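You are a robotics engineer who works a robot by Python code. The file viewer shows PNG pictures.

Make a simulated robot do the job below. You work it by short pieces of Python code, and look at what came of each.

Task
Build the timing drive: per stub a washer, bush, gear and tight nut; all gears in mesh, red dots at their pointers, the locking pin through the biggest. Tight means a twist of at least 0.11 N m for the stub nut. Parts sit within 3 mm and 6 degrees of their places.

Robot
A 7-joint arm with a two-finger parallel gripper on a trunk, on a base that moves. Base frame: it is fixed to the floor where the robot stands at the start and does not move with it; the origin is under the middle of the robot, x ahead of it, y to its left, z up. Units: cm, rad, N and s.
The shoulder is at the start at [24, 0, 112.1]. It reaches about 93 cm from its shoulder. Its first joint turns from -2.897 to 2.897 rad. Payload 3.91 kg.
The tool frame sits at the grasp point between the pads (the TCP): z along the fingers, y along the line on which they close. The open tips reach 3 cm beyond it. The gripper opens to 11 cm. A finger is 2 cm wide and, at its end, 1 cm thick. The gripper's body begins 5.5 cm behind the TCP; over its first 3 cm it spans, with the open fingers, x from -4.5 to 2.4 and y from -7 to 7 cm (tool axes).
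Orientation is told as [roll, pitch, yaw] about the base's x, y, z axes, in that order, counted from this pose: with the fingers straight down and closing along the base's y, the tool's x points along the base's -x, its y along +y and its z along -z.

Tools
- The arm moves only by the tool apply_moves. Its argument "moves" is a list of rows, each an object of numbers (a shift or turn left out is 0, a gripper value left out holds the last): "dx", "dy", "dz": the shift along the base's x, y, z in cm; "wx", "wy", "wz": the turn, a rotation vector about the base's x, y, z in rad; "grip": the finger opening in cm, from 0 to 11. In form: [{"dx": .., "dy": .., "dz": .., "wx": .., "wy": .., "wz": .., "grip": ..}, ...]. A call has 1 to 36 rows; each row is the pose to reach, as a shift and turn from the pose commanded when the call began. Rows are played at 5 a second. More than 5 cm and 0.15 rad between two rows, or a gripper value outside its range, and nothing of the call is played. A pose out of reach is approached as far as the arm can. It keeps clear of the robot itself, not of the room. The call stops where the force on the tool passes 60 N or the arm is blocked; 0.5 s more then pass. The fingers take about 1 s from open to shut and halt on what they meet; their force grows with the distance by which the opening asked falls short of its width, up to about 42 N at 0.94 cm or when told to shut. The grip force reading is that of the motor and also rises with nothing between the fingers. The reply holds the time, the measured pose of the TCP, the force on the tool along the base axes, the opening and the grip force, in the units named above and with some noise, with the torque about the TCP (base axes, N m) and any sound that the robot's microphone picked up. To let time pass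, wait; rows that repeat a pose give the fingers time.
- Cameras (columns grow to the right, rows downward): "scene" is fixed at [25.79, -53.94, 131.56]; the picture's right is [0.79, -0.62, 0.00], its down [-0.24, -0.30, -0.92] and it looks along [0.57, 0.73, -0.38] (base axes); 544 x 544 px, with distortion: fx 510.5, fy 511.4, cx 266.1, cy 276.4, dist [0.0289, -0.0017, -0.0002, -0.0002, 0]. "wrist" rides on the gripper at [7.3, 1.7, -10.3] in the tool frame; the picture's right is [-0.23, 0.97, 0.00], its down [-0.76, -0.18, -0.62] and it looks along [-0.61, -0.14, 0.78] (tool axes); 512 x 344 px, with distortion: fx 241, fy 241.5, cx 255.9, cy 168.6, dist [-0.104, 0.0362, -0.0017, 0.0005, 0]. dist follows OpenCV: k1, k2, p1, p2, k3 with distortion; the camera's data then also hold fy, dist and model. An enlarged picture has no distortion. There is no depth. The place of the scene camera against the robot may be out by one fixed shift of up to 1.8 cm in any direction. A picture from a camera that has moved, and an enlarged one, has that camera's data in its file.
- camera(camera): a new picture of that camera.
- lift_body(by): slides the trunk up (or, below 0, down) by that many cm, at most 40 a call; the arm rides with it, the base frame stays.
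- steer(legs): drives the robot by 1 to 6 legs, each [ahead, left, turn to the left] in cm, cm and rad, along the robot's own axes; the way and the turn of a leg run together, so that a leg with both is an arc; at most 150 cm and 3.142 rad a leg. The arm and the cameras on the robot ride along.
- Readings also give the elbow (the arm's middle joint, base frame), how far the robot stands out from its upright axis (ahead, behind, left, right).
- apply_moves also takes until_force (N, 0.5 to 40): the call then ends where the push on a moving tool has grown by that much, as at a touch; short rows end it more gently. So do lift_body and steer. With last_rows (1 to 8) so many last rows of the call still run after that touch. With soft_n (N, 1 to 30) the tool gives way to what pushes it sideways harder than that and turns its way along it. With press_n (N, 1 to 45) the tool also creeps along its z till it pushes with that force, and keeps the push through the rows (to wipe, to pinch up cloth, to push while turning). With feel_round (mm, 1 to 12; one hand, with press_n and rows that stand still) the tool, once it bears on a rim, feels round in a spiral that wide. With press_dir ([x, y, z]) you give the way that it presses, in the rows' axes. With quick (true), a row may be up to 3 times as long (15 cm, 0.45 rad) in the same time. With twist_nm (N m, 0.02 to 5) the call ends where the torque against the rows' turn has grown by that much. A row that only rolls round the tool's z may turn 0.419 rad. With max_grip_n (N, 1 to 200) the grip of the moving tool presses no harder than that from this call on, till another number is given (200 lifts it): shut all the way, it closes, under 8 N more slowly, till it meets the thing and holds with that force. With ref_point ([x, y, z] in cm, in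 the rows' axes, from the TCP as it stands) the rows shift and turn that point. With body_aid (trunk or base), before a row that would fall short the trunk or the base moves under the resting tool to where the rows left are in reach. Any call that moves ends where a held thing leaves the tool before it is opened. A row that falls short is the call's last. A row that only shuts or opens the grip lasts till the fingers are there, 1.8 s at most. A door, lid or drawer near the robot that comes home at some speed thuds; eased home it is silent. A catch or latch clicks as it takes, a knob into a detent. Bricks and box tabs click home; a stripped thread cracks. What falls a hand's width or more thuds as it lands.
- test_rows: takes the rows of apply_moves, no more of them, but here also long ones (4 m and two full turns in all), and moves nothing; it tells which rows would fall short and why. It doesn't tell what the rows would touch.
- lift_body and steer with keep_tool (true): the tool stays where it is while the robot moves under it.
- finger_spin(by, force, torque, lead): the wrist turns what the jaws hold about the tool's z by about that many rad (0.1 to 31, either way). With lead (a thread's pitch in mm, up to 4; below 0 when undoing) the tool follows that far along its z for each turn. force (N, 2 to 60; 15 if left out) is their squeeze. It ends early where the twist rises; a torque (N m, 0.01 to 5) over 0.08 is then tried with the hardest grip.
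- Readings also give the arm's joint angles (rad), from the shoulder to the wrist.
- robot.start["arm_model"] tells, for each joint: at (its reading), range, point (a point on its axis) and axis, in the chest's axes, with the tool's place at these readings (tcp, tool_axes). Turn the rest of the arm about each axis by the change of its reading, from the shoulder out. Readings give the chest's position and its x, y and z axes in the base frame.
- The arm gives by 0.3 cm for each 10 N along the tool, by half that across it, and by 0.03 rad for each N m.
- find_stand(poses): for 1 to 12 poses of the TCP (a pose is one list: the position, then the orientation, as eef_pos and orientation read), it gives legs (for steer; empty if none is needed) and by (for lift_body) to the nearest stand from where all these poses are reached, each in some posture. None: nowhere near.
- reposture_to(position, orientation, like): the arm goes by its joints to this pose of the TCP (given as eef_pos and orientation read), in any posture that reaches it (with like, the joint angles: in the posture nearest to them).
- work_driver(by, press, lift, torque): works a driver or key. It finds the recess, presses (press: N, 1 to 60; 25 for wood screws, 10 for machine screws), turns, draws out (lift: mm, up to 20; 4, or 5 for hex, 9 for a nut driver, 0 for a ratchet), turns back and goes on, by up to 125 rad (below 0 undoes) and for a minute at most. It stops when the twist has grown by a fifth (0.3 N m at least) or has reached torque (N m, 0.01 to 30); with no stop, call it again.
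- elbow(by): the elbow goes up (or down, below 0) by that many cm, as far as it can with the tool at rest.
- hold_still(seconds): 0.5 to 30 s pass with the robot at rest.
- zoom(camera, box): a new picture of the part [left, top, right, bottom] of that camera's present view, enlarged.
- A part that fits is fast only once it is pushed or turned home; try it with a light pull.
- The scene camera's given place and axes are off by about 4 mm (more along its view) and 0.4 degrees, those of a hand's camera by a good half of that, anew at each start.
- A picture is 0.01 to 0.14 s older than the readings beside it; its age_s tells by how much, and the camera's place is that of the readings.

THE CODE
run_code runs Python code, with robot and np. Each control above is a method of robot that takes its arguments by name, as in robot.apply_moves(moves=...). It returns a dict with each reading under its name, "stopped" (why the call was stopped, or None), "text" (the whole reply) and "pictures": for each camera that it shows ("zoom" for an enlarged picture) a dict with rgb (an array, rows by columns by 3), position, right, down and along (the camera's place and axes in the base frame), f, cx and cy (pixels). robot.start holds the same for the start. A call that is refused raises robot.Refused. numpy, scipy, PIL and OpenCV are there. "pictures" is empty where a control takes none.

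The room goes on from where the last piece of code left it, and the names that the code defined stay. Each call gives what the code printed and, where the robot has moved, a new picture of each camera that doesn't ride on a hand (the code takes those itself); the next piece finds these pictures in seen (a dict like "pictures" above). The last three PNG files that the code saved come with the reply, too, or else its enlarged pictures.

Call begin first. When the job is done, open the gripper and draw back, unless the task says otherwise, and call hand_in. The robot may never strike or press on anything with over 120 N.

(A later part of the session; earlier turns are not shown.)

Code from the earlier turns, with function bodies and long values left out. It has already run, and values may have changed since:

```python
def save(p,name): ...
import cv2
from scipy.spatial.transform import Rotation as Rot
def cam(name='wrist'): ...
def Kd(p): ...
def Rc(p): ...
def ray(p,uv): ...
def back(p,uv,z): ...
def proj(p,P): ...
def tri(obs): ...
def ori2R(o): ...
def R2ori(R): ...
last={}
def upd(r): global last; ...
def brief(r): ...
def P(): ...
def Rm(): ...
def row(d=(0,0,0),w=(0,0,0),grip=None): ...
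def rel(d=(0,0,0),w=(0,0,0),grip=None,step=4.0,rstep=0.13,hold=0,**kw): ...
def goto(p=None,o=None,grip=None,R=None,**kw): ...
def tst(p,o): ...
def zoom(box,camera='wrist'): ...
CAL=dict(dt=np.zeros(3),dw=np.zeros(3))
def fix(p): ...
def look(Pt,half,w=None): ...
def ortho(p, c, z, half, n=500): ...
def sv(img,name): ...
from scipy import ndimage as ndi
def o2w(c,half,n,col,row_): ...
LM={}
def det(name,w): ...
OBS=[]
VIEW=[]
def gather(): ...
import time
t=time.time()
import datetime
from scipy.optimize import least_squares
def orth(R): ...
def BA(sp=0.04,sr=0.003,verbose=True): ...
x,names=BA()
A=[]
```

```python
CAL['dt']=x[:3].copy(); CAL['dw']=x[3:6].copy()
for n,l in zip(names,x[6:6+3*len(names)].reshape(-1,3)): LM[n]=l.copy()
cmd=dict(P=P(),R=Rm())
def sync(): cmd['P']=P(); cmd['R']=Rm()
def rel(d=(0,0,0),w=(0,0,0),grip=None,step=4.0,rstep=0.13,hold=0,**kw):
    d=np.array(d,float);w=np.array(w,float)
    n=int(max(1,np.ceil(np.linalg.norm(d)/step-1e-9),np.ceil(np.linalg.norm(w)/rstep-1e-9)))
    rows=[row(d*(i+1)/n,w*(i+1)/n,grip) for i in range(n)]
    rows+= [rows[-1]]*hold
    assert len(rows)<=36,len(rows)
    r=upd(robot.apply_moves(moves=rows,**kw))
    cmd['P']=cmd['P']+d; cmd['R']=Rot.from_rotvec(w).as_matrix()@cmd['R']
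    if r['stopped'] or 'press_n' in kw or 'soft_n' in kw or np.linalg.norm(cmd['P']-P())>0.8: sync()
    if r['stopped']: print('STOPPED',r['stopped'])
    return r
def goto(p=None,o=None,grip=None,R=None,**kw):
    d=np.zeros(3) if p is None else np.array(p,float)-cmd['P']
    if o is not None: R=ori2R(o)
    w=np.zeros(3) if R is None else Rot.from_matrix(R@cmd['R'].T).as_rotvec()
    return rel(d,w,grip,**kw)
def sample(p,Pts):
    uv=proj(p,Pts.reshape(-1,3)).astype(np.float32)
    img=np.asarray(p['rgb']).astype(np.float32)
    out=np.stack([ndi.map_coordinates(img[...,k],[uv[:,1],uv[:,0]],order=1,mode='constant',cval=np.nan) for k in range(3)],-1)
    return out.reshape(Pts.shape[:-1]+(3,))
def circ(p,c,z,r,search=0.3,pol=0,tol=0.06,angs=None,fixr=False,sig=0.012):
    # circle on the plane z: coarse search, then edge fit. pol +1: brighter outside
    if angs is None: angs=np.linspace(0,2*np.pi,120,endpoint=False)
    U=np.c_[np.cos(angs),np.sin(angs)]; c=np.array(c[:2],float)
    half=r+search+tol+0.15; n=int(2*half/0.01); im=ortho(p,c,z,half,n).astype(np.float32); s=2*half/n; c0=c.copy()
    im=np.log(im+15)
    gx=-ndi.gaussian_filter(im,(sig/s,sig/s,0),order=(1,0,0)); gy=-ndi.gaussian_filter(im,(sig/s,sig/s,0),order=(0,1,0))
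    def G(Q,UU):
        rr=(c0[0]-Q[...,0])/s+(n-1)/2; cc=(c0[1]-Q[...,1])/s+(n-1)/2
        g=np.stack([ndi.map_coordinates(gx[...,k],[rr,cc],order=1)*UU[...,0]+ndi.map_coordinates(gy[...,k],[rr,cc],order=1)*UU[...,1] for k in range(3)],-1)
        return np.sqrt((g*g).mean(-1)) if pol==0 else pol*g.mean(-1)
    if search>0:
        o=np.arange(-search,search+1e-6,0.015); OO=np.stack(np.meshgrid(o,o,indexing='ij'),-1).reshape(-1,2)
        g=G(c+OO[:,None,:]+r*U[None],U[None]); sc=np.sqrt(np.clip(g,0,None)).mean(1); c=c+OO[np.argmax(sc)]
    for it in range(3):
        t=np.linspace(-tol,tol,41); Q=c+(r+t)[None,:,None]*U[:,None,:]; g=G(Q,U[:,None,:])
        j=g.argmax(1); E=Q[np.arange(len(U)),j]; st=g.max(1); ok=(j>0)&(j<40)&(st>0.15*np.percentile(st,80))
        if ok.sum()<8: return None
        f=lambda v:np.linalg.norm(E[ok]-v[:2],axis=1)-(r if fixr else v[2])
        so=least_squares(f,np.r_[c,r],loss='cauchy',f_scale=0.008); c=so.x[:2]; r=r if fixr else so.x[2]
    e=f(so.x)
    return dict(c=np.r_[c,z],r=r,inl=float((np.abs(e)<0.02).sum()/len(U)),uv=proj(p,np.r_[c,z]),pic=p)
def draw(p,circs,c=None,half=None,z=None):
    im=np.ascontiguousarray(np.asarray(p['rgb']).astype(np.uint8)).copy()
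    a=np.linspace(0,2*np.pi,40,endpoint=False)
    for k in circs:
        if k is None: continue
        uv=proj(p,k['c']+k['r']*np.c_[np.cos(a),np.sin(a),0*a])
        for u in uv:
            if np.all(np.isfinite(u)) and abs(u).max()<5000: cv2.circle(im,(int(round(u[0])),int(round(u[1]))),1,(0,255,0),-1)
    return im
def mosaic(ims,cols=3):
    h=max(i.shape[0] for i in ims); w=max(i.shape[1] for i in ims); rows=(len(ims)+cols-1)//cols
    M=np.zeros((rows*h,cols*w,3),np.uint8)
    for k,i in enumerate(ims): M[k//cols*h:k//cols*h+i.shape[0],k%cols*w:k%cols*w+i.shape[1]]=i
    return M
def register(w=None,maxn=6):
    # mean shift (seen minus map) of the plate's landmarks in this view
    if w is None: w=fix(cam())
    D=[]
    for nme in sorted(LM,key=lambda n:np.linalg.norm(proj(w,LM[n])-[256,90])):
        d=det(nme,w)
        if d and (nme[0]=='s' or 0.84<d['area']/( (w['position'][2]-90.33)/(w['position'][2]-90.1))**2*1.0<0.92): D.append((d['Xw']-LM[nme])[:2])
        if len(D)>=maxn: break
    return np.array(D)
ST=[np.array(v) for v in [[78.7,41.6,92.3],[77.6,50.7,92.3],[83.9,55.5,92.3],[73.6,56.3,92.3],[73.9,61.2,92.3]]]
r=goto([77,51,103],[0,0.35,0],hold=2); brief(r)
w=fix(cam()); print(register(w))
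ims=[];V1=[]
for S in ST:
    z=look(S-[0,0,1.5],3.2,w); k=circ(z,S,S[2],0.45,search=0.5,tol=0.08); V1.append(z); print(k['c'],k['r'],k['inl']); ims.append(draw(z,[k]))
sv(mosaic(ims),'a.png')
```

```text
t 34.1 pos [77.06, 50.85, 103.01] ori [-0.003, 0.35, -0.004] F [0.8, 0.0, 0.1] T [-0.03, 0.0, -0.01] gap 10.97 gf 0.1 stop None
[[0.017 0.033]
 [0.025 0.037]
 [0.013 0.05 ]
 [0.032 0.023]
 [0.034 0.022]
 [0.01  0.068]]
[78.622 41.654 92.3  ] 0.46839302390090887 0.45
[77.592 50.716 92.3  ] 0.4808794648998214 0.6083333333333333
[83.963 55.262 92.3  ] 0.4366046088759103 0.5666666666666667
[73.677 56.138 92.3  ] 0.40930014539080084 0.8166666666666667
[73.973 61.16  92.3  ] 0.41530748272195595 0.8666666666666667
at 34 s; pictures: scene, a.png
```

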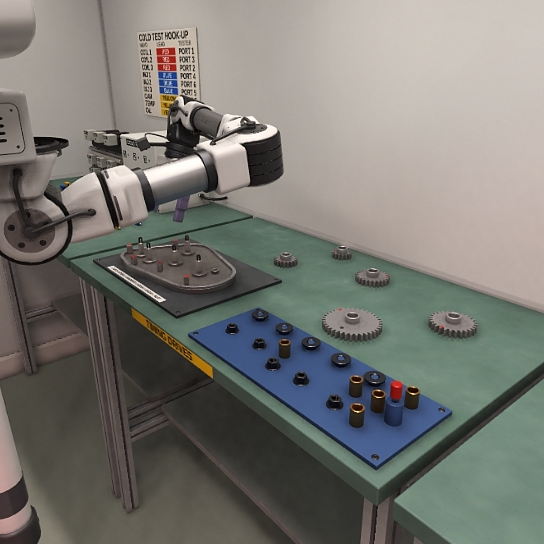

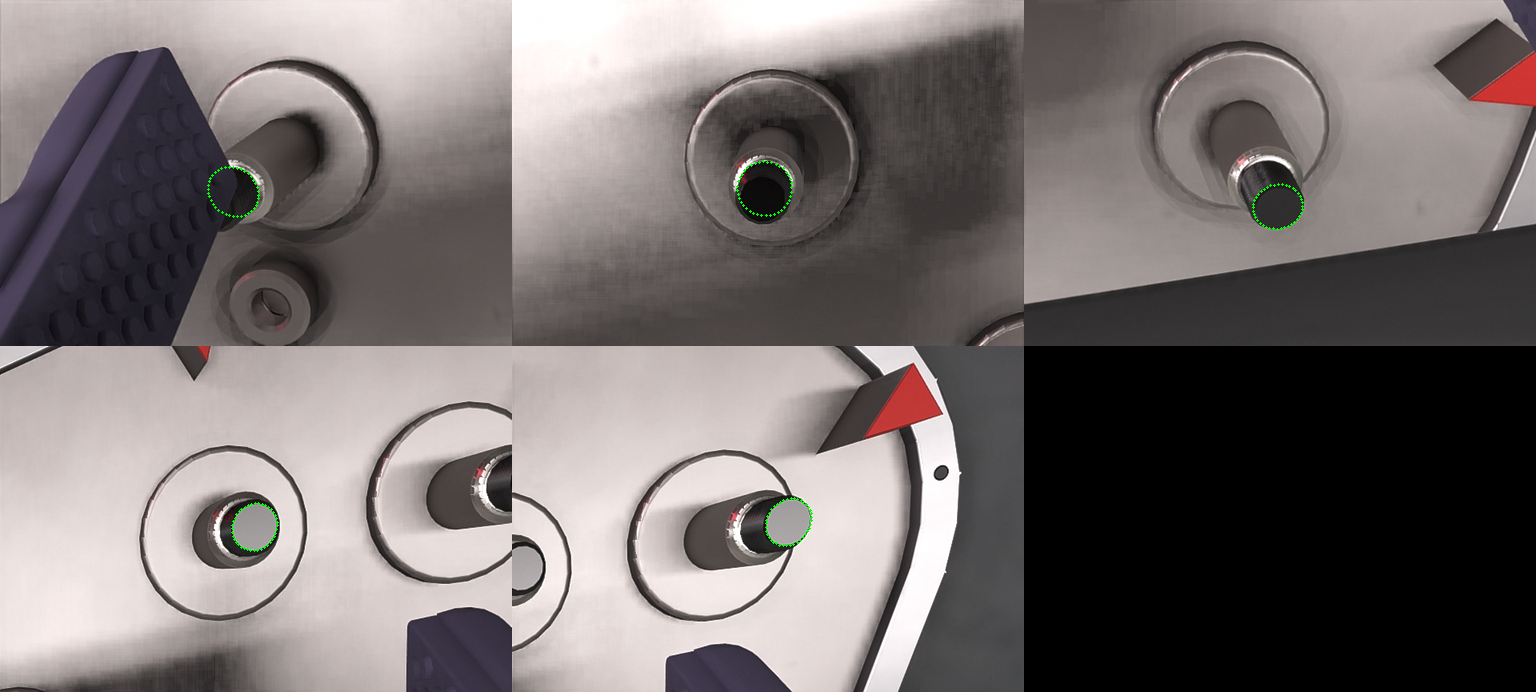

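```python
def shifted(p,d):
    q=dict(p); q['position']=p['position']-np.r_[d[:2],0]; return q
SO=[[] for _ in ST]; SP=[[] for _ in ST]
def survey_stubs():
    w=fix(cam()); D=register(w); d=np.median(D,0); print('reg',d,D.std(0),len(D))
    ims=[]
    for i,S in enumerate(ST):
        uv=proj(w,S)
        if not(15<uv[0]<500 and 15<uv[1]<200): continue
        z=shifted(look(S-[0,0,1.5],3.2,w),d); k=circ(z,S,S[2],0.41,search=0.45,tol=0.06,pol=-1)
        SP[i].append(z)
        if k is None: continue
        print(i,k['c'],round(k['r'],3),k['inl']); ims.append(draw(z,[k]))
        if k['inl']>0.75: SO[i].append(k)
    return ims
goto([79,48,104],[0,0,-1.55]); 
r=goto([79,45,104],[0,0,-3.1],hold=2); brief(r); ims=survey_stubs(); sv(mosaic(ims),'a.png')
r=goto([81,58,104],[0,0,-3.1],hold=2); brief(r); ims=survey_stubs(); sv(mosaic(ims),'b.png')
r=goto([76,52,101],[0,-0.3,-3.1],hold=2); brief(r); ims=survey_stubs(); sv(mosaic(ims),'c.png')
for i in range(5):
    if len(SO[i])>1: print(i,tri([(k['pic'],k['uv']) for k in SO[i]]))
```

```text
t 40.0 pos [79.03, 44.78, 104.04] ori [-0.004, 0.0, -3.105] F [-0.4, 0.0, 0.2] T [-0.03, 0.0, 0.02] gap 10.97 gf 0.0 stop None
reg [ 0.    -0.022] [0.015 0.01 ] 6
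0 [79.043 41.244 92.3  ] 0.449 0.39166666666666666
1 [77.905 50.296 92.3  ] 0.427 0.2916666666666667
2 [83.766 55.442 92.3  ] 0.406 0.6833333333333333
3 [73.817 55.93  92.3  ] 0.399 0.31666666666666665
4 [74.16  60.746 92.3  ] 0.394 0.35
t 41.4 pos [80.97, 57.89, 104.05] ori [-0.003, 0.0, -3.101] F [1.1, 0.0, -0.4] T [0.0, -0.03, -0.03] gap 10.97 gf 0.1 stop None
reg [-0.093  0.075] [0.01  0.007] 6
1 [77.479 50.529 92.3  ] 0.401 0.6833333333333333
2 [83.721 55.187 92.3  ] 0.405 0.9833333333333333
3 [73.381 56.036 92.3  ] 0.383 0.625
4 [73.835 61.022 92.3  ] 0.466 0.625
t 42.8 pos [76.2, 51.97, 101.0] ori [-0.003, -0.301, -3.101] F [0.4, 0.4, 0.4] T [0.03, 0.03, 0.05] gap 10.97 gf 0.2 stop None
reg [-0.07  0.04] [0.022 0.018] 6
1 [78.098 50.525 92.3  ] 0.415 0.3416666666666667
3 [73.88  55.936 92.3  ] 0.426 0.38333333333333336
4 [74.186 60.765 92.3  ] 0.406 0.325
at 43 s; pictures: scene, a.png, b.png, c.png
```

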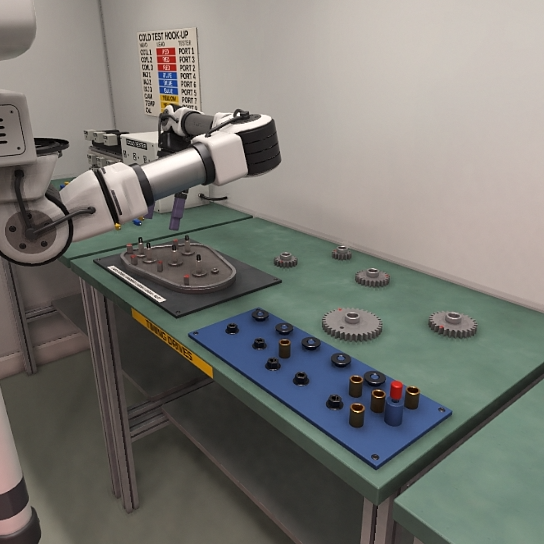

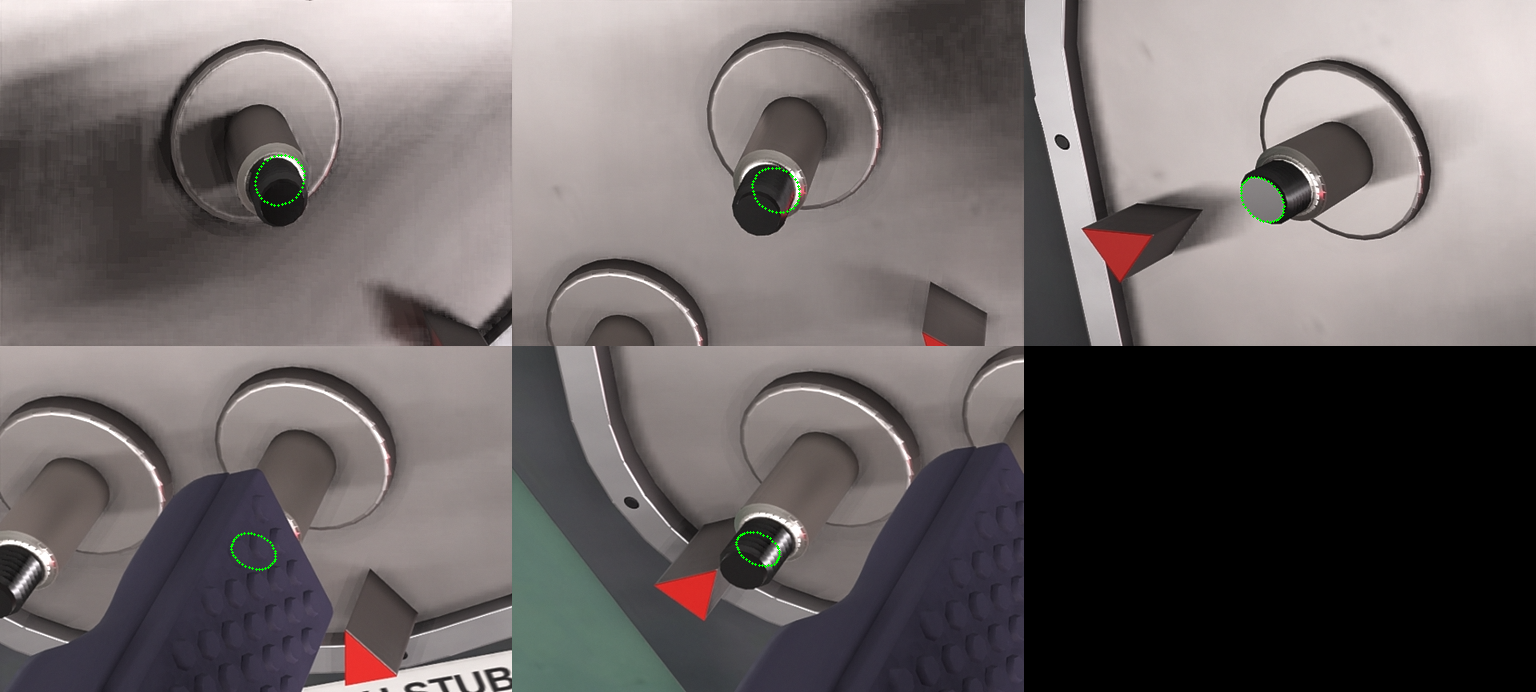

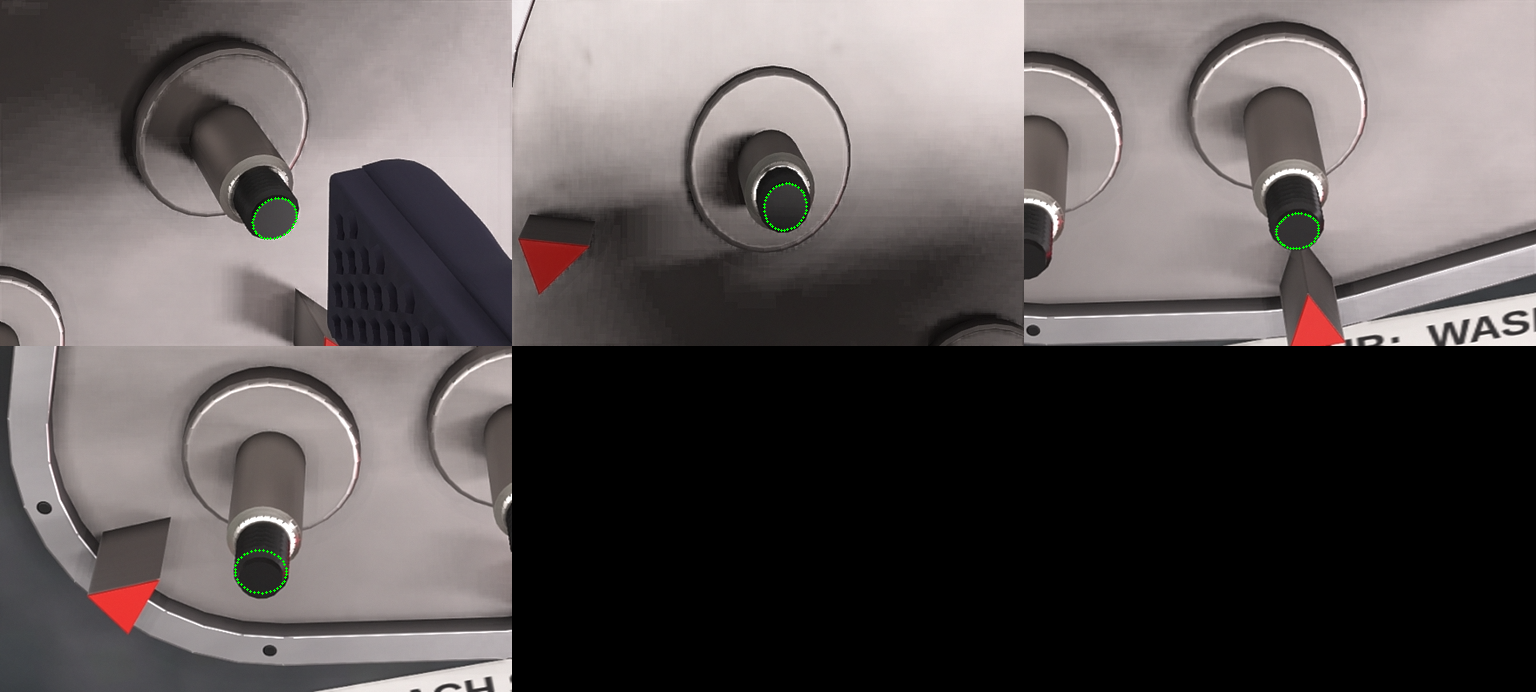

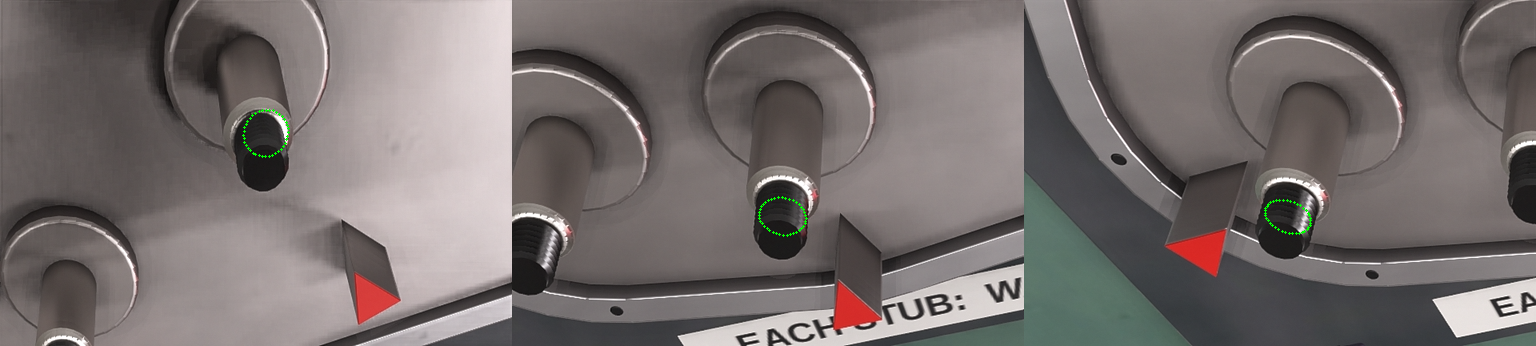

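```python
V1s=[shifted(z,np.array([0.022,0.035])) for z in V1]
def o_(p,c): return (p,proj(p,np.r_[c,92.3]))
print(tri([o_(V1[2],[83.963,55.262])[:0]+(V1s[2],proj(V1[2],[83.963,55.262,92.3])),o_(SP[2][0],[83.766,55.442]),o_(SP[2][1],[83.721,55.187])]))
print(tri([(V1s[3],proj(V1[3],[73.677,56.138,92.3])),o_(SP[3][1],[73.381,56.036])]))
allp=[[V1s[i]]+SP[i] for i in range(5)]
ZT=92.7
ST=[np.array(v) for v in [[78.75,41.6,ZT],[77.66,50.6,ZT],[83.8,55.25,ZT],[73.66,56.04,ZT],[73.95,60.95,ZT]]]
ims=[]
for i in range(5):
    good=[]
    for z in allp[i]:
        k=circ(z,ST[i],ZT,0.40,search=0.15,tol=0.04,pol=0)
        if k is None: continue
        print(i,k['c'],round(k['r'],3),round(k['inl'],2)); ims.append(draw(z,[k])[::1,100:400])
        if k['inl']>0.6: good.append(k)
    if len(good)>1: print('  ->',tri([(k['pic'],k['uv']) for k in good]))
sv(mosaic(ims,5),'a.png')
```

```text
(array([83.797, 55.209, 92.673]), [0.03, 0.03, 0.0])
(array([73.655, 56.042, 92.701]), [0.0, 0.0])
0 [78.683 41.608 92.7  ] 0.407 0.33
0 [78.842 41.425 92.7  ] 0.437 0.25
0 [78.828 41.486 92.7  ] 0.407 0.28
1 [77.67  50.633 92.7  ] 0.391 0.93
1 [77.666 50.65  92.7  ] 0.404 0.53
1 [77.676 50.637 92.7  ] 0.396 0.88
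1 [77.681 50.667 92.7  ] 0.428 0.74
  -> (array([77.675, 50.646, 92.697]), [0.01, 0.01, 0.02])
2 [83.797 55.183 92.7  ] 0.395 0.66
2 [83.813 55.228 92.7  ] 0.4 0.8
2 [83.785 55.206 92.7  ] 0.414 0.82
  -> (array([83.798, 55.201, 92.721]), [0.02, 0.02, 0.01])
3 [73.657 56.037 92.7  ] 0.401 0.88
3 [73.743 55.979 92.7  ] 0.384 0.49
3 [73.63  56.044 92.7  ] 0.395 0.73
3 [73.631 56.065 92.7  ] 0.393 0.62
  -> (array([73.658, 56.043, 92.737]), [0.01, 0.0, 0.01])
4 [73.947 60.972 92.7  ] 0.407 0.89
4 [73.944 61.024 92.7  ] 0.392 0.63
4 [73.922 60.989 92.7  ] 0.392 0.55
4 [73.934 60.983 92.7  ] 0.391 0.69
  -> (array([73.957, 60.972, 92.734]), [0.02, 0.02, 0.01])
at 43 s; pictures: a.png
```

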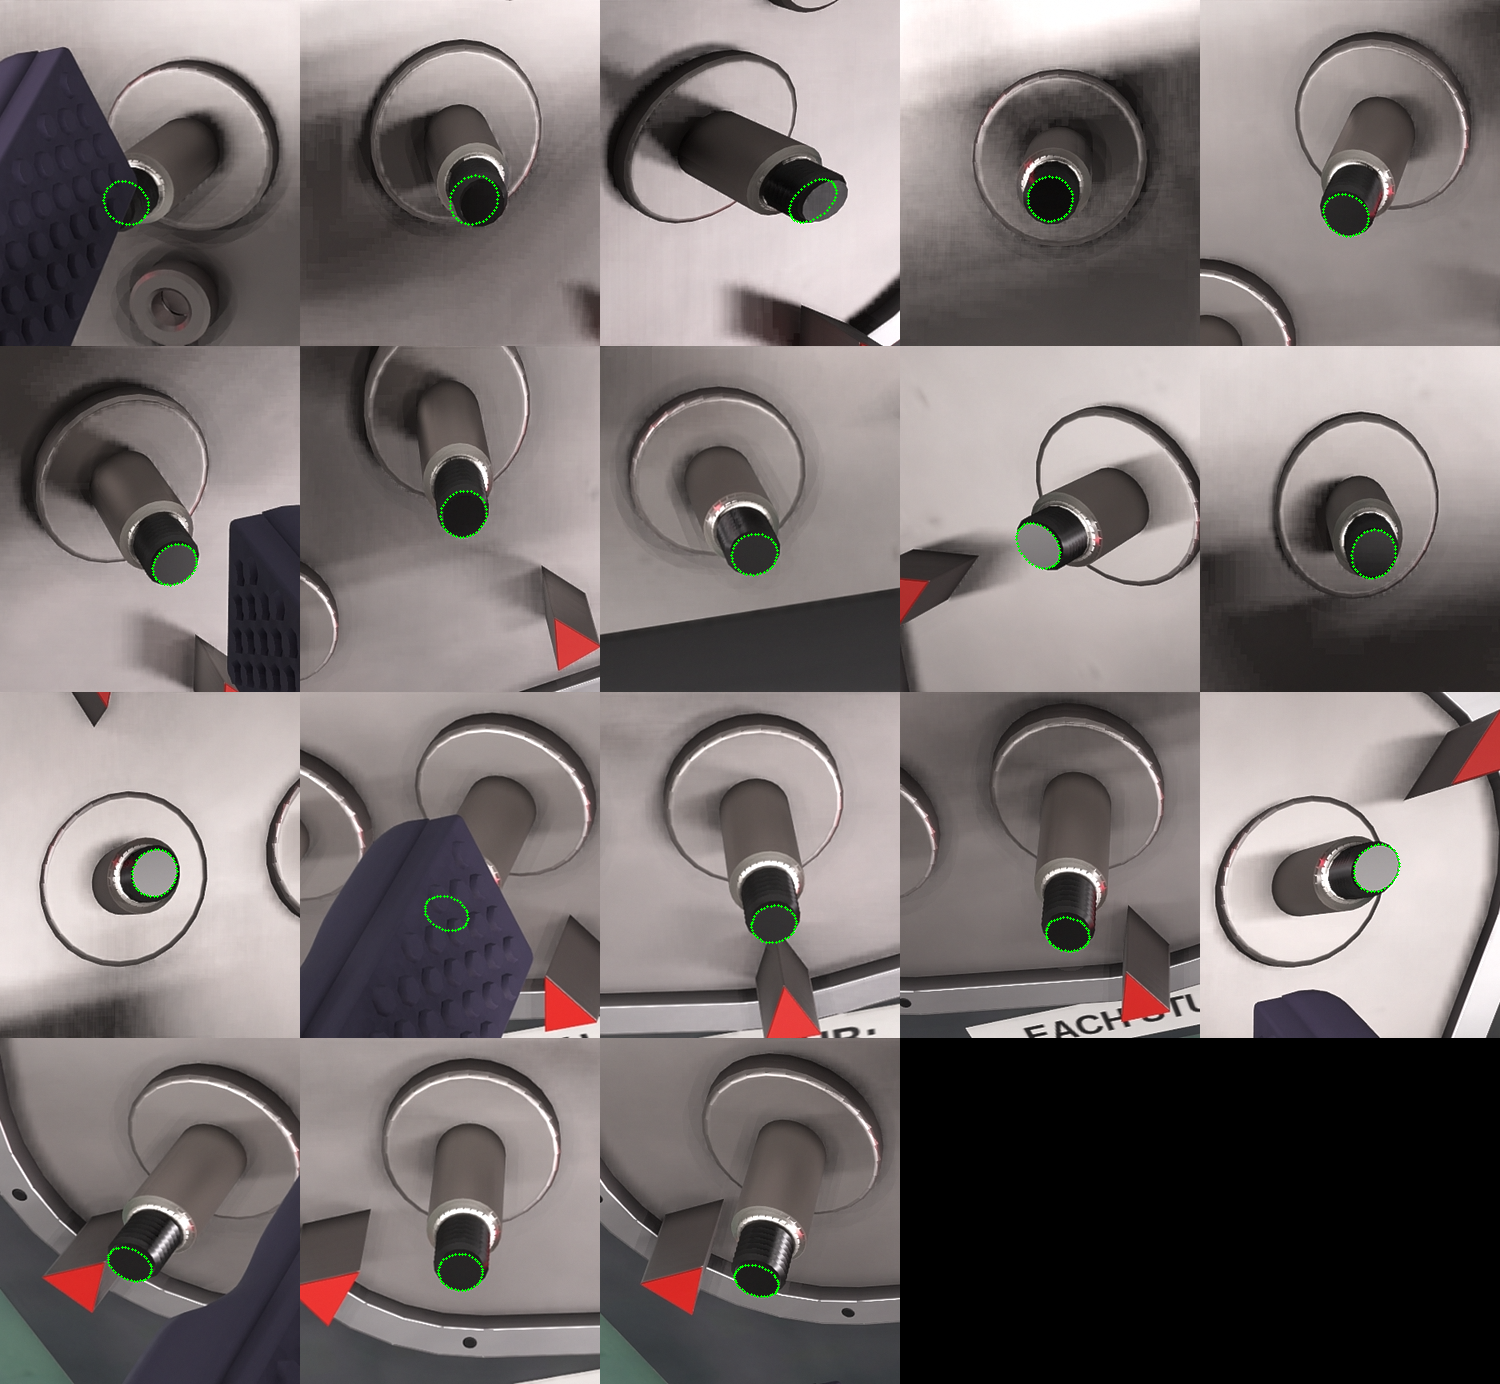

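```python
ZT=92.72
ST=[np.array(v) for v in [[78.72,41.25,ZT],[77.675,50.645,ZT],[83.798,55.205,ZT],[73.655,56.043,ZT],[73.95,60.975,ZT]]]
for z in allp[0]:
    k=circ(z,ST[0],ZT,0.40,search=0.2,tol=0.04,pol=0); print(k['c'],k['r'],k['inl'])
def zscan(p,c,zs,rs,angs=None):
    # edge strength of circles about the axis c, by height and radius
    if angs is None: angs=np.linspace(0,2*np.pi,90,endpoint=False)
    U=np.c_[np.cos(angs),np.sin(angs),0*angs]; out=np.zeros((len(zs),len(rs)))
    for i,z in enumerate(zs):
        Q=np.r_[c[:2],z]+rs[:,None,None]*U[None]
        im=np.log(sample(p,Q)+15); g=np.sqrt(np.nan_to_num(np.gradient(im,axis=0)**2).mean(-1)); out[i]=np.sqrt(g).mean(1)
    return out
zs=np.arange(87,92.9,0.03); rs=np.arange(0.2,2.1,0.01)
T=sum(zscan(p,ST[i],zs,rs) for i in (1,2,3,4) for p in allp[i])
mx=(T==ndi.maximum_filter(T,size=(9,7))); I=np.argwhere(mx); I=I[np.argsort(-T[mx])][:14]
for a,b in I: print(round(zs[a],2),round(rs[b],2),round(T[a,b],2))
def side(p,c,z0,z1,half,res=0.01):
    v=np.array(c[:2])-p['position'][:2]; v/=np.linalg.norm(v); t=np.array([v[1],-v[0],0])
    zz=np.arange(z1,z0,-res); ss=np.arange(-half,half,res)
    Q=np.r_[c[:2],0]+zz[:,None,None]*np.array([0,0,1.])+ss[None,:,None]*t
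    im=np.nan_to_num(sample(p,Q)).astype(np.uint8).copy()
    for z in np.arange(np.ceil(z0*2)/2,z1,0.5):
        y=int((z1-z)/res); cv2.line(im,(0,y),(15,y),(0,255,0),1); cv2.putText(im,'%.1f'%z,(16,y+4),0,0.35,(0,255,0),1)
    for s_ in np.arange(-np.floor(half*2)/2,half,0.5):
        xx=int((s_+half)/res); cv2.line(im,(xx,0),(xx,12),(0,255,0),1)
    return im
sv(mosaic([side(allp[3][3],ST[3],86.5,93.5,2.2),side(allp[4][3],ST[4],86.5,93.5,2.2)],2),'a.png')
```

```text
[78.885 41.238 92.72 ] 0.39446343946741674 0.3333333333333333
[78.753 41.267 92.72 ] 0.4054416211963418 0.5833333333333334
[78.791 41.267 92.72 ] 0.39553732779810563 0.9
92.73 0.4 5.16
91.56 0.48 4.69
92.49 0.49 4.16
88.5 1.79 4.1
88.02 1.79 4.0
91.38 0.69 3.59
88.62 0.7 3.57
91.5 0.57 3.48
90.9 0.24 2.53
90.84 0.2 2.52
91.05 0.2 2.43
90.39 0.71 2.16
91.62 0.2 2.08
91.5 0.27 2.07
at 43 s; pictures: a.png
```

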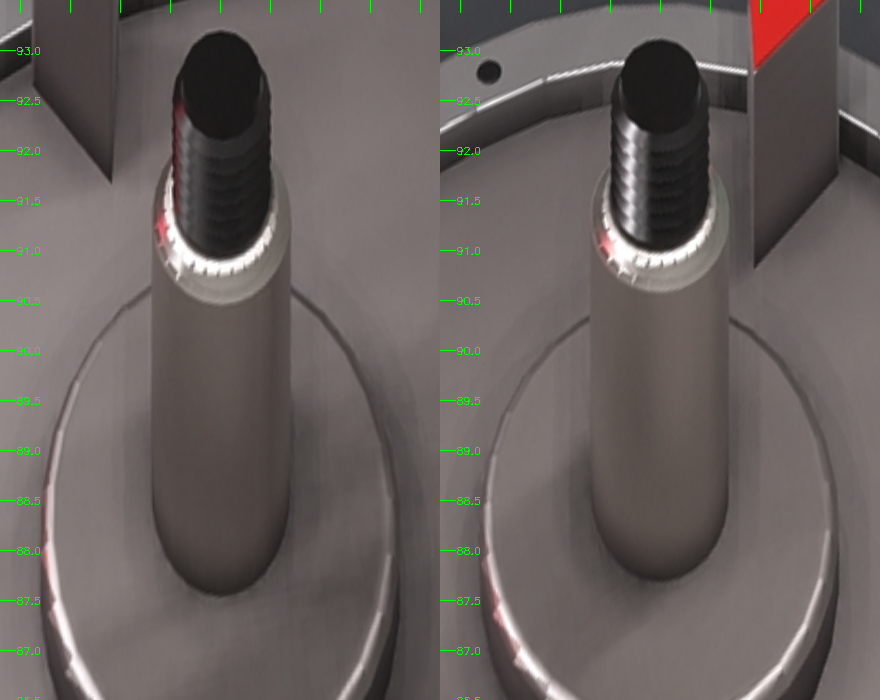

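```python
ST[0]=np.array([78.78,41.265,ZT])
goto([80,45,104],[0,0,-1.55]); r=goto([82,41,103],[0,0.3,0],hold=2); brief(r)
w=fix(cam()); d=np.median(register(w),0); print(d)
zA=shifted(look([81,40.5,89],3.2,w),d)
r=goto([79,38,99],[0,0,0],hold=2); brief(r)
w=fix(cam()); d=np.median(register(w),0); print(d)
zB=shifted(look([81,40.5,89],3.2,w),d)
ks=[]
for z in (zA,zB):
    k=circ(z,[82.0,40.0],88.6,0.35,search=0.5); k2=circ(z,k['c'],88.6,0.8,search=0.1,tol=0.1); k3=circ(z,ST[0],ZT,0.4,search=0.1,tol=0.04); ks.append((k,k2,k3))
    for q in (k,k2,k3): print(q['c'],q['r'],q['inl'])
sv(mosaic([draw(zA,ks[0]),draw(zB,ks[1])],2),'a.png')
goto([79,38,106],[0,0,0])
for p in ([78,20,104],[78,0,104],[78,-15,104],[95,5,104],[105,30,104]): print(p,tst(p,[0,0,0]))
```

```text
t 49.0 pos [82.07, 40.85, 103.11] ori [-0.003, 0.301, 0.0] F [0.5, 0.4, -0.3] T [0.02, 0.01, 0.01] gap 10.97 gf 0.0 stop None
[-0.06  -0.019]
t 50.2 pos [79.07, 37.94, 99.13] ori [0.0, 0.001, -0.001] F [-0.1, 0.8, -0.4] T [0.0, 0.01, -0.03] gap 10.97 gf 0.0 stop None
[-0.015  0.048]
[82.053 39.884 88.6  ] 0.3657330087542981 0.75
[82.164 39.856 88.6  ] 0.845954014406123 0.6666666666666666
[78.804 41.292 92.72 ] 0.3987461635480429 1.0
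[81.854 39.88  88.6  ] 0.38178857915274744 0.39166666666666666
[81.742 39.858 88.6  ] 0.7948584811166945 0.425
[78.773 41.287 92.72 ] 0.39277019164081634 0.45
[78, 20, 104] every row is in reach
[78, 0, 104] every row is in reach
[78, -15, 104] would fall short: row 1 (row 1: joint 6, 7 at its end (1 is at the shoulder); short by 1.3 cm and 0.017 rad; another posture of the arm reaches the last pose; with body_aid the robot looks for a place from which the rows are in reach)
[95, 5, 104] every row is in reach
[105, 30, 104] every row is in reach
at 51 s; pictures: scene, a.png
```

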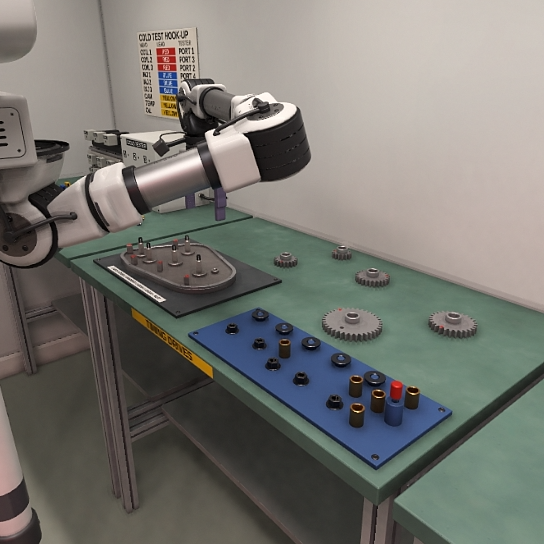

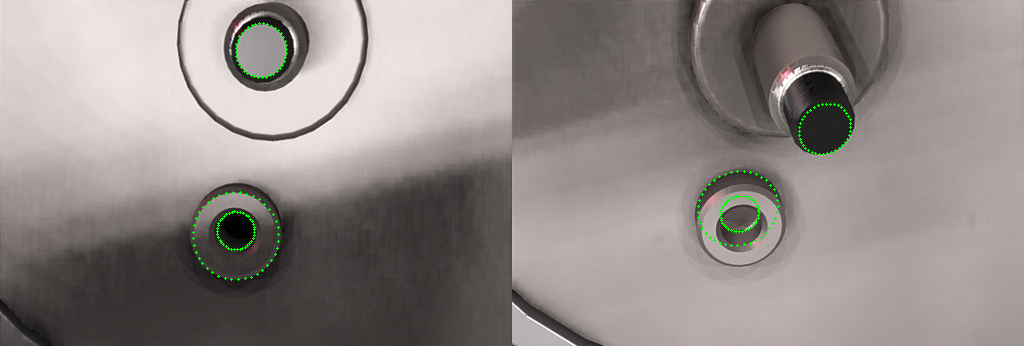

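```python
ST[0]=np.array([78.79,41.28,ZT])
X,e=tri([(zA,[236,232]),(zB,[229,228])]); print(X,e)
ks=[]
for z in (zA,zB):
    k=circ(z,X,X[2],0.8,search=0.1,tol=0.06); k2=circ(z,X,X[2],0.48,search=0.05,tol=0.06); ks.append((k,k2))
    for q in (k,k2): print(q['c'],q['r'],q['inl'])
SOCK,e=tri([(k[0]['pic'],k[0]['uv']) for k in ks]); print(SOCK,e, np.linalg.norm((SOCK-ST[0])[:2]))
sv(mosaic([draw(zA,ks[0]),draw(zB,ks[1])],2),'a.png')
r=goto([77,10,106],[0,0.3,0],hold=2); print(r['text'])
wt1=fix(cam()); zt1=fix(zoom([100,0,400,200])); sv(ortho(zt1,[76,10],86,16,800),'b.png')
save(wt1,'c.png')
```

```text
[82.066 39.882 88.781] [0.02, 0.02]
[82.087 39.868 88.781] 0.7938576202916954 0.675
[82.044 39.833 88.781] 0.459149622818318 0.5916666666666667
[82.084 39.863 88.781] 0.8008366642539266 0.9166666666666666
[82.083 39.864 88.781] 0.5142631355301508 0.875
[82.089 39.865 88.768] [0.0, 0.0] 3.5898974790781346
time_s: 53.2
eef_pos: [77.06, 9.91, 106.06]
orientation: [-0.003, 0.301, 0.001]
ft_force: [0.0, -0.1, -0.1]
mean force: [-0.11, -0.32, 0.36]
ft_torque: [-0.04, -0.02, -0.01]
finger_gap: 10.97
gripper_force: 0.0
joint angles: [1.309, 1.88, -1.41, 1.967, -1.03, 1.826, -2.431]
elbow: [53.09, -10.17, 123.45]
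joints allow a turn about the tool's z of: [0.698, -0.524]
trunk travel left (down, up): [-63.6, 4.6]
robot x, y, heading: [17.01, 22.1, 0.001]
stands out: [72.1, 34.0, 34.0, 39.6]
chest position: [31.05, 21.9, 112.14]
chest axes: [[1.0, -0.0017, 0.0], [0.0017, 1.0, -0.0001], [0.0, 0.0001, 1.0]]
at 53 s; pictures: scene, a.png, b.png, c.png
```

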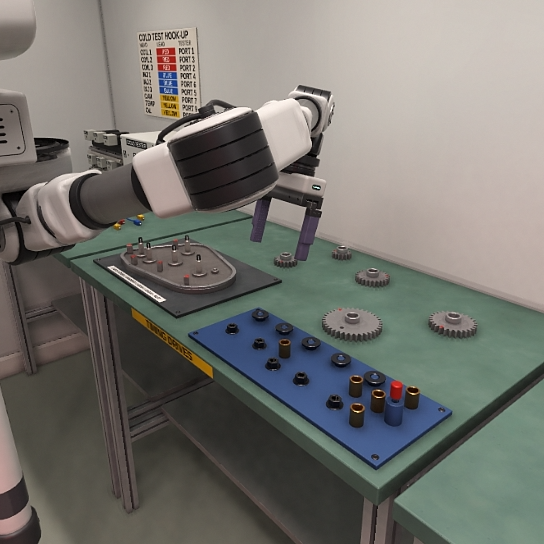

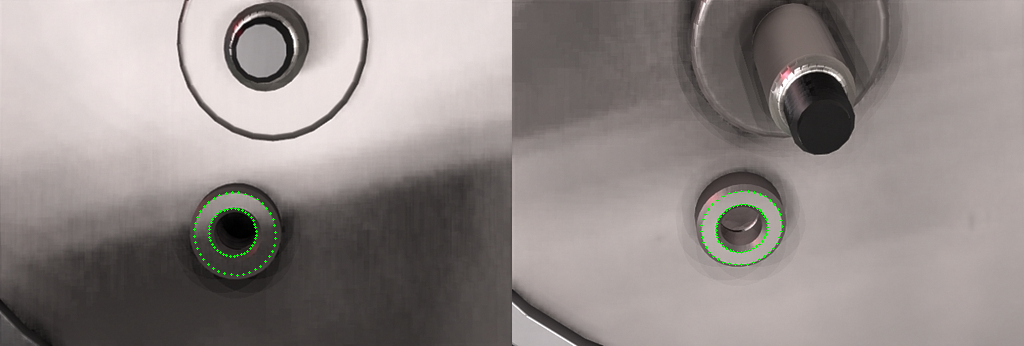

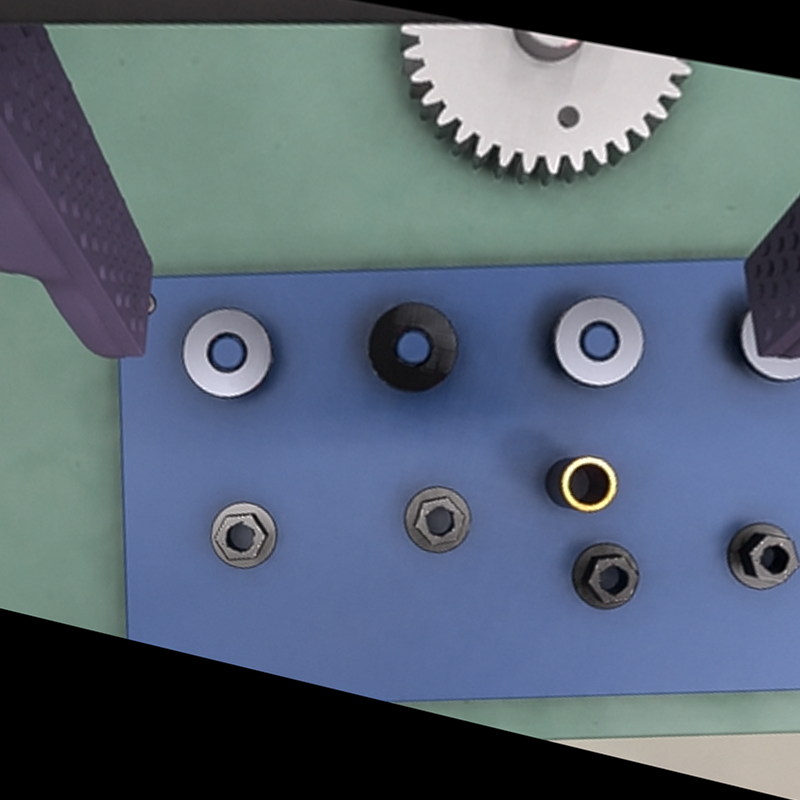

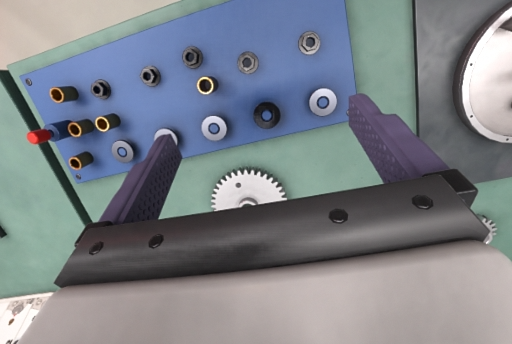

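```python
r=goto([76,-8,106],R=Rot.from_rotvec([0,0,-1.57]).as_matrix()@ori2R([0,0.3,0]),hold=2); print(r['text'])
wt2=fix(cam()); zt2=fix(zoom([130,0,390,175])); sv(ortho(zt2,[76,-9],87,14,800),'a.png')
sv(mosaic([zoom([215,300,305,370],'scene')['rgb'],zoom([325,360,425,435],'scene')['rgb']],2),'b.png')
save(wt2,'c.png')
```

```text
time_s: 56.3
eef_pos: [76.08, -8.24, 106.08]
orientation: [-0.002, 0.304, -1.573]
ft_force: [-0.3, -0.2, -0.2]
mean force: [-0.13, -0.49, -0.28]
ft_torque: [-0.03, 0.02, 0.0]
finger_gap: 10.97
gripper_force: 0.0
joint angles: [1.703, 1.892, -1.492, 1.728, -0.939, 1.581, -1.524]
elbow: [39.92, -12.49, 123.91]
joints allow a turn about the tool's z of: [0.349, -1.571]
trunk travel left (down, up): [-63.6, 4.6]
robot x, y, heading: [17.01, 22.1, 0.001]
stands out: [66.1, 34.0, 34.0, 42.9]
chest position: [31.01, 21.87, 111.89]
chest axes: [[1.0, -0.0017, 0.0], [0.0017, 1.0, -0.0001], [0.0, 0.0001, 1.0]]
at 56 s; pictures: scene, a.png, b.png, c.png
```

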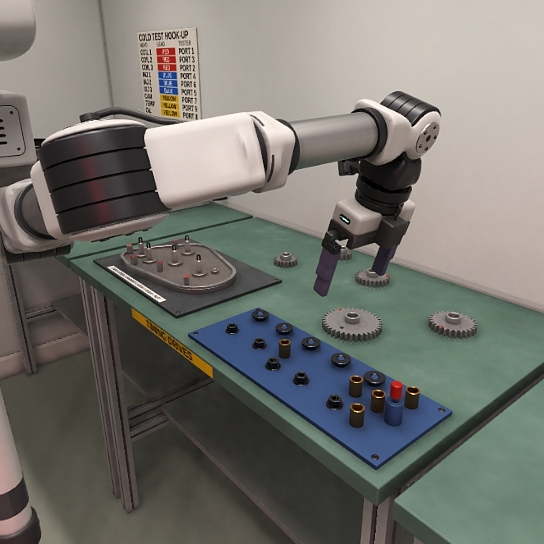

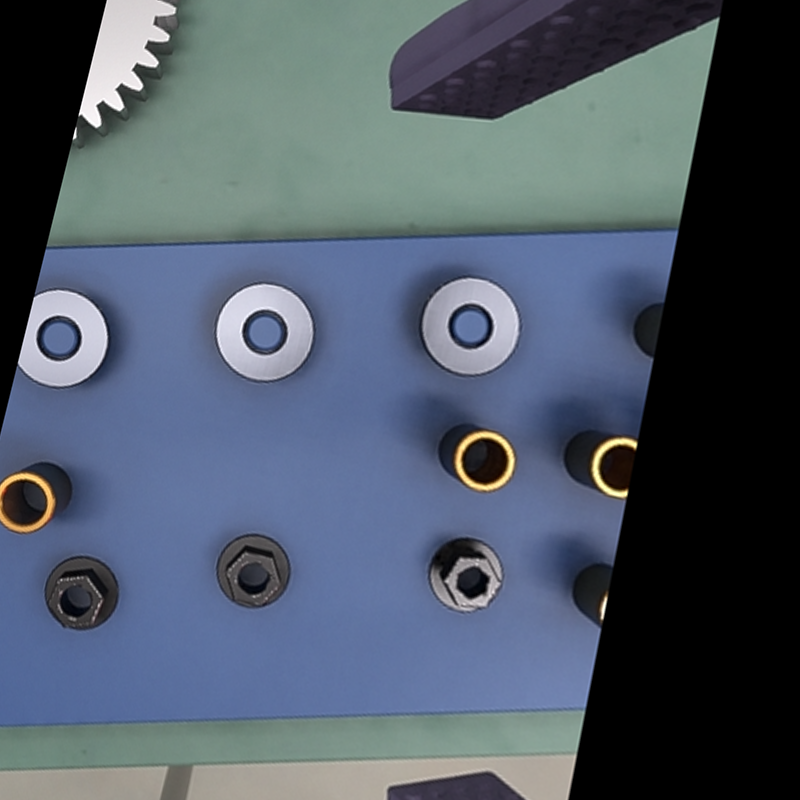

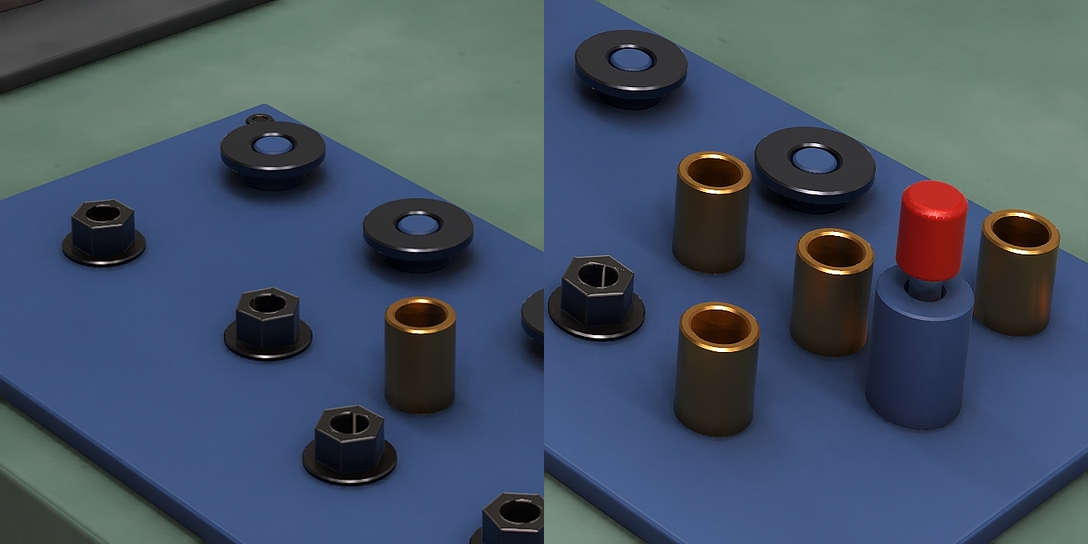

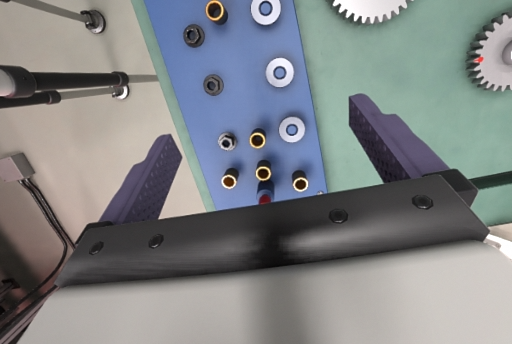

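```python
prs={'W2':([214,128],[265,10]),'W4':([122,151],[292,129]),'B0':([206,86],[215,10]),'B1':([101,122],[258,139]),'B2':([74,126],[264,173]),'B3':([56,94],[229,181]),'B4':([74,163],[301,184]),'N2':([192,56],[193,34]),'N3':([149,75],[212,84]),'N4':([97,88],[226,142]),'PIN':([33,137],[265,200])}
TR={}
for k,(a,b) in prs.items():
    X,e=tri([(wt1,a),(wt2,b)]); TR[k]=X; print(k,X,e)
print(tri([(wt1,[76,183]),(wt2,[330,199])]))
zz={k:look(TR[k]-[0,0,0.5],2.5,wt2) for k in ['W4','B1','B2','N4','N3']}
r=goto([72,-9,96],[0,0,-1.57],hold=2); print(r['text'])
wt3=fix(cam()); save(wt3,'a.png')
zz3={k:look(TR[k]-[0,0,0.5],2.5,wt3) for k in ['W4','B1','B2','N4','N3']}
sv(mosaic([zz[k]['rgb'] for k in zz]+[zz[k]['rgb']*0 for k in ['W4']]+[zz3[k]['rgb'] for k in zz3],3),'b.png')
```

```text
W2 [78.043  2.591 87.693] [0.02, 0.02]
W4 [ 78.45  -11.169  88.112] [0.16, 0.16]
B0 [72.825  3.5   89.321] [0.06, 0.06]
B1 [ 74.047 -11.241  89.635] [0.3, 0.3]
B2 [ 73.706 -16.03   88.965] [0.34, 0.34]
B3 [ 69.194 -15.977  89.582] [0.18, 0.18]
B4 [ 78.327 -18.05   89.784] [0.17, 0.17]
N2 [69.14   2.251 87.299] [0.18, 0.18]
N3 [69.908 -3.767 87.554] [0.15, 0.15]
N4 [ 69.748 -11.169  87.969] [0.21, 0.21]
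PIN [ 73.714 -17.332  93.943] [0.38, 0.38]
(array([ 82.15 , -22.726,  86.731]), [0.21, 0.21])
time_s: 57.7
eef_pos: [72.1, -9.1, 95.86]
orientation: [0.006, 0.001, -1.574]
ft_force: [0.9, -0.2, -0.2]
mean force: [-0.07, 0.04, -0.67]
ft_torque: [-0.01, -0.03, 0.0]
finger_gap: 10.97
gripper_force: 0.0
joint angles: [1.798, 1.894, -1.655, 2.026, -1.311, 1.354, -1.382]
elbow: [36.66, -12.2, 122.92]
joints allow a turn about the tool's z of: [0.698, -1.571]
trunk travel left (down, up): [-63.6, 4.6]
robot x, y, heading: [17.01, 22.1, 0.001]
stands out: [62.2, 34.0, 34.0, 40.7]
chest position: [31.01, 21.86, 111.89]
chest axes: [[1.0, -0.0017, 0.0], [0.0017, 1.0, 0.0], [0.0, 0.0, 1.0]]
at 58 s; pictures: scene, a.png, b.png
```

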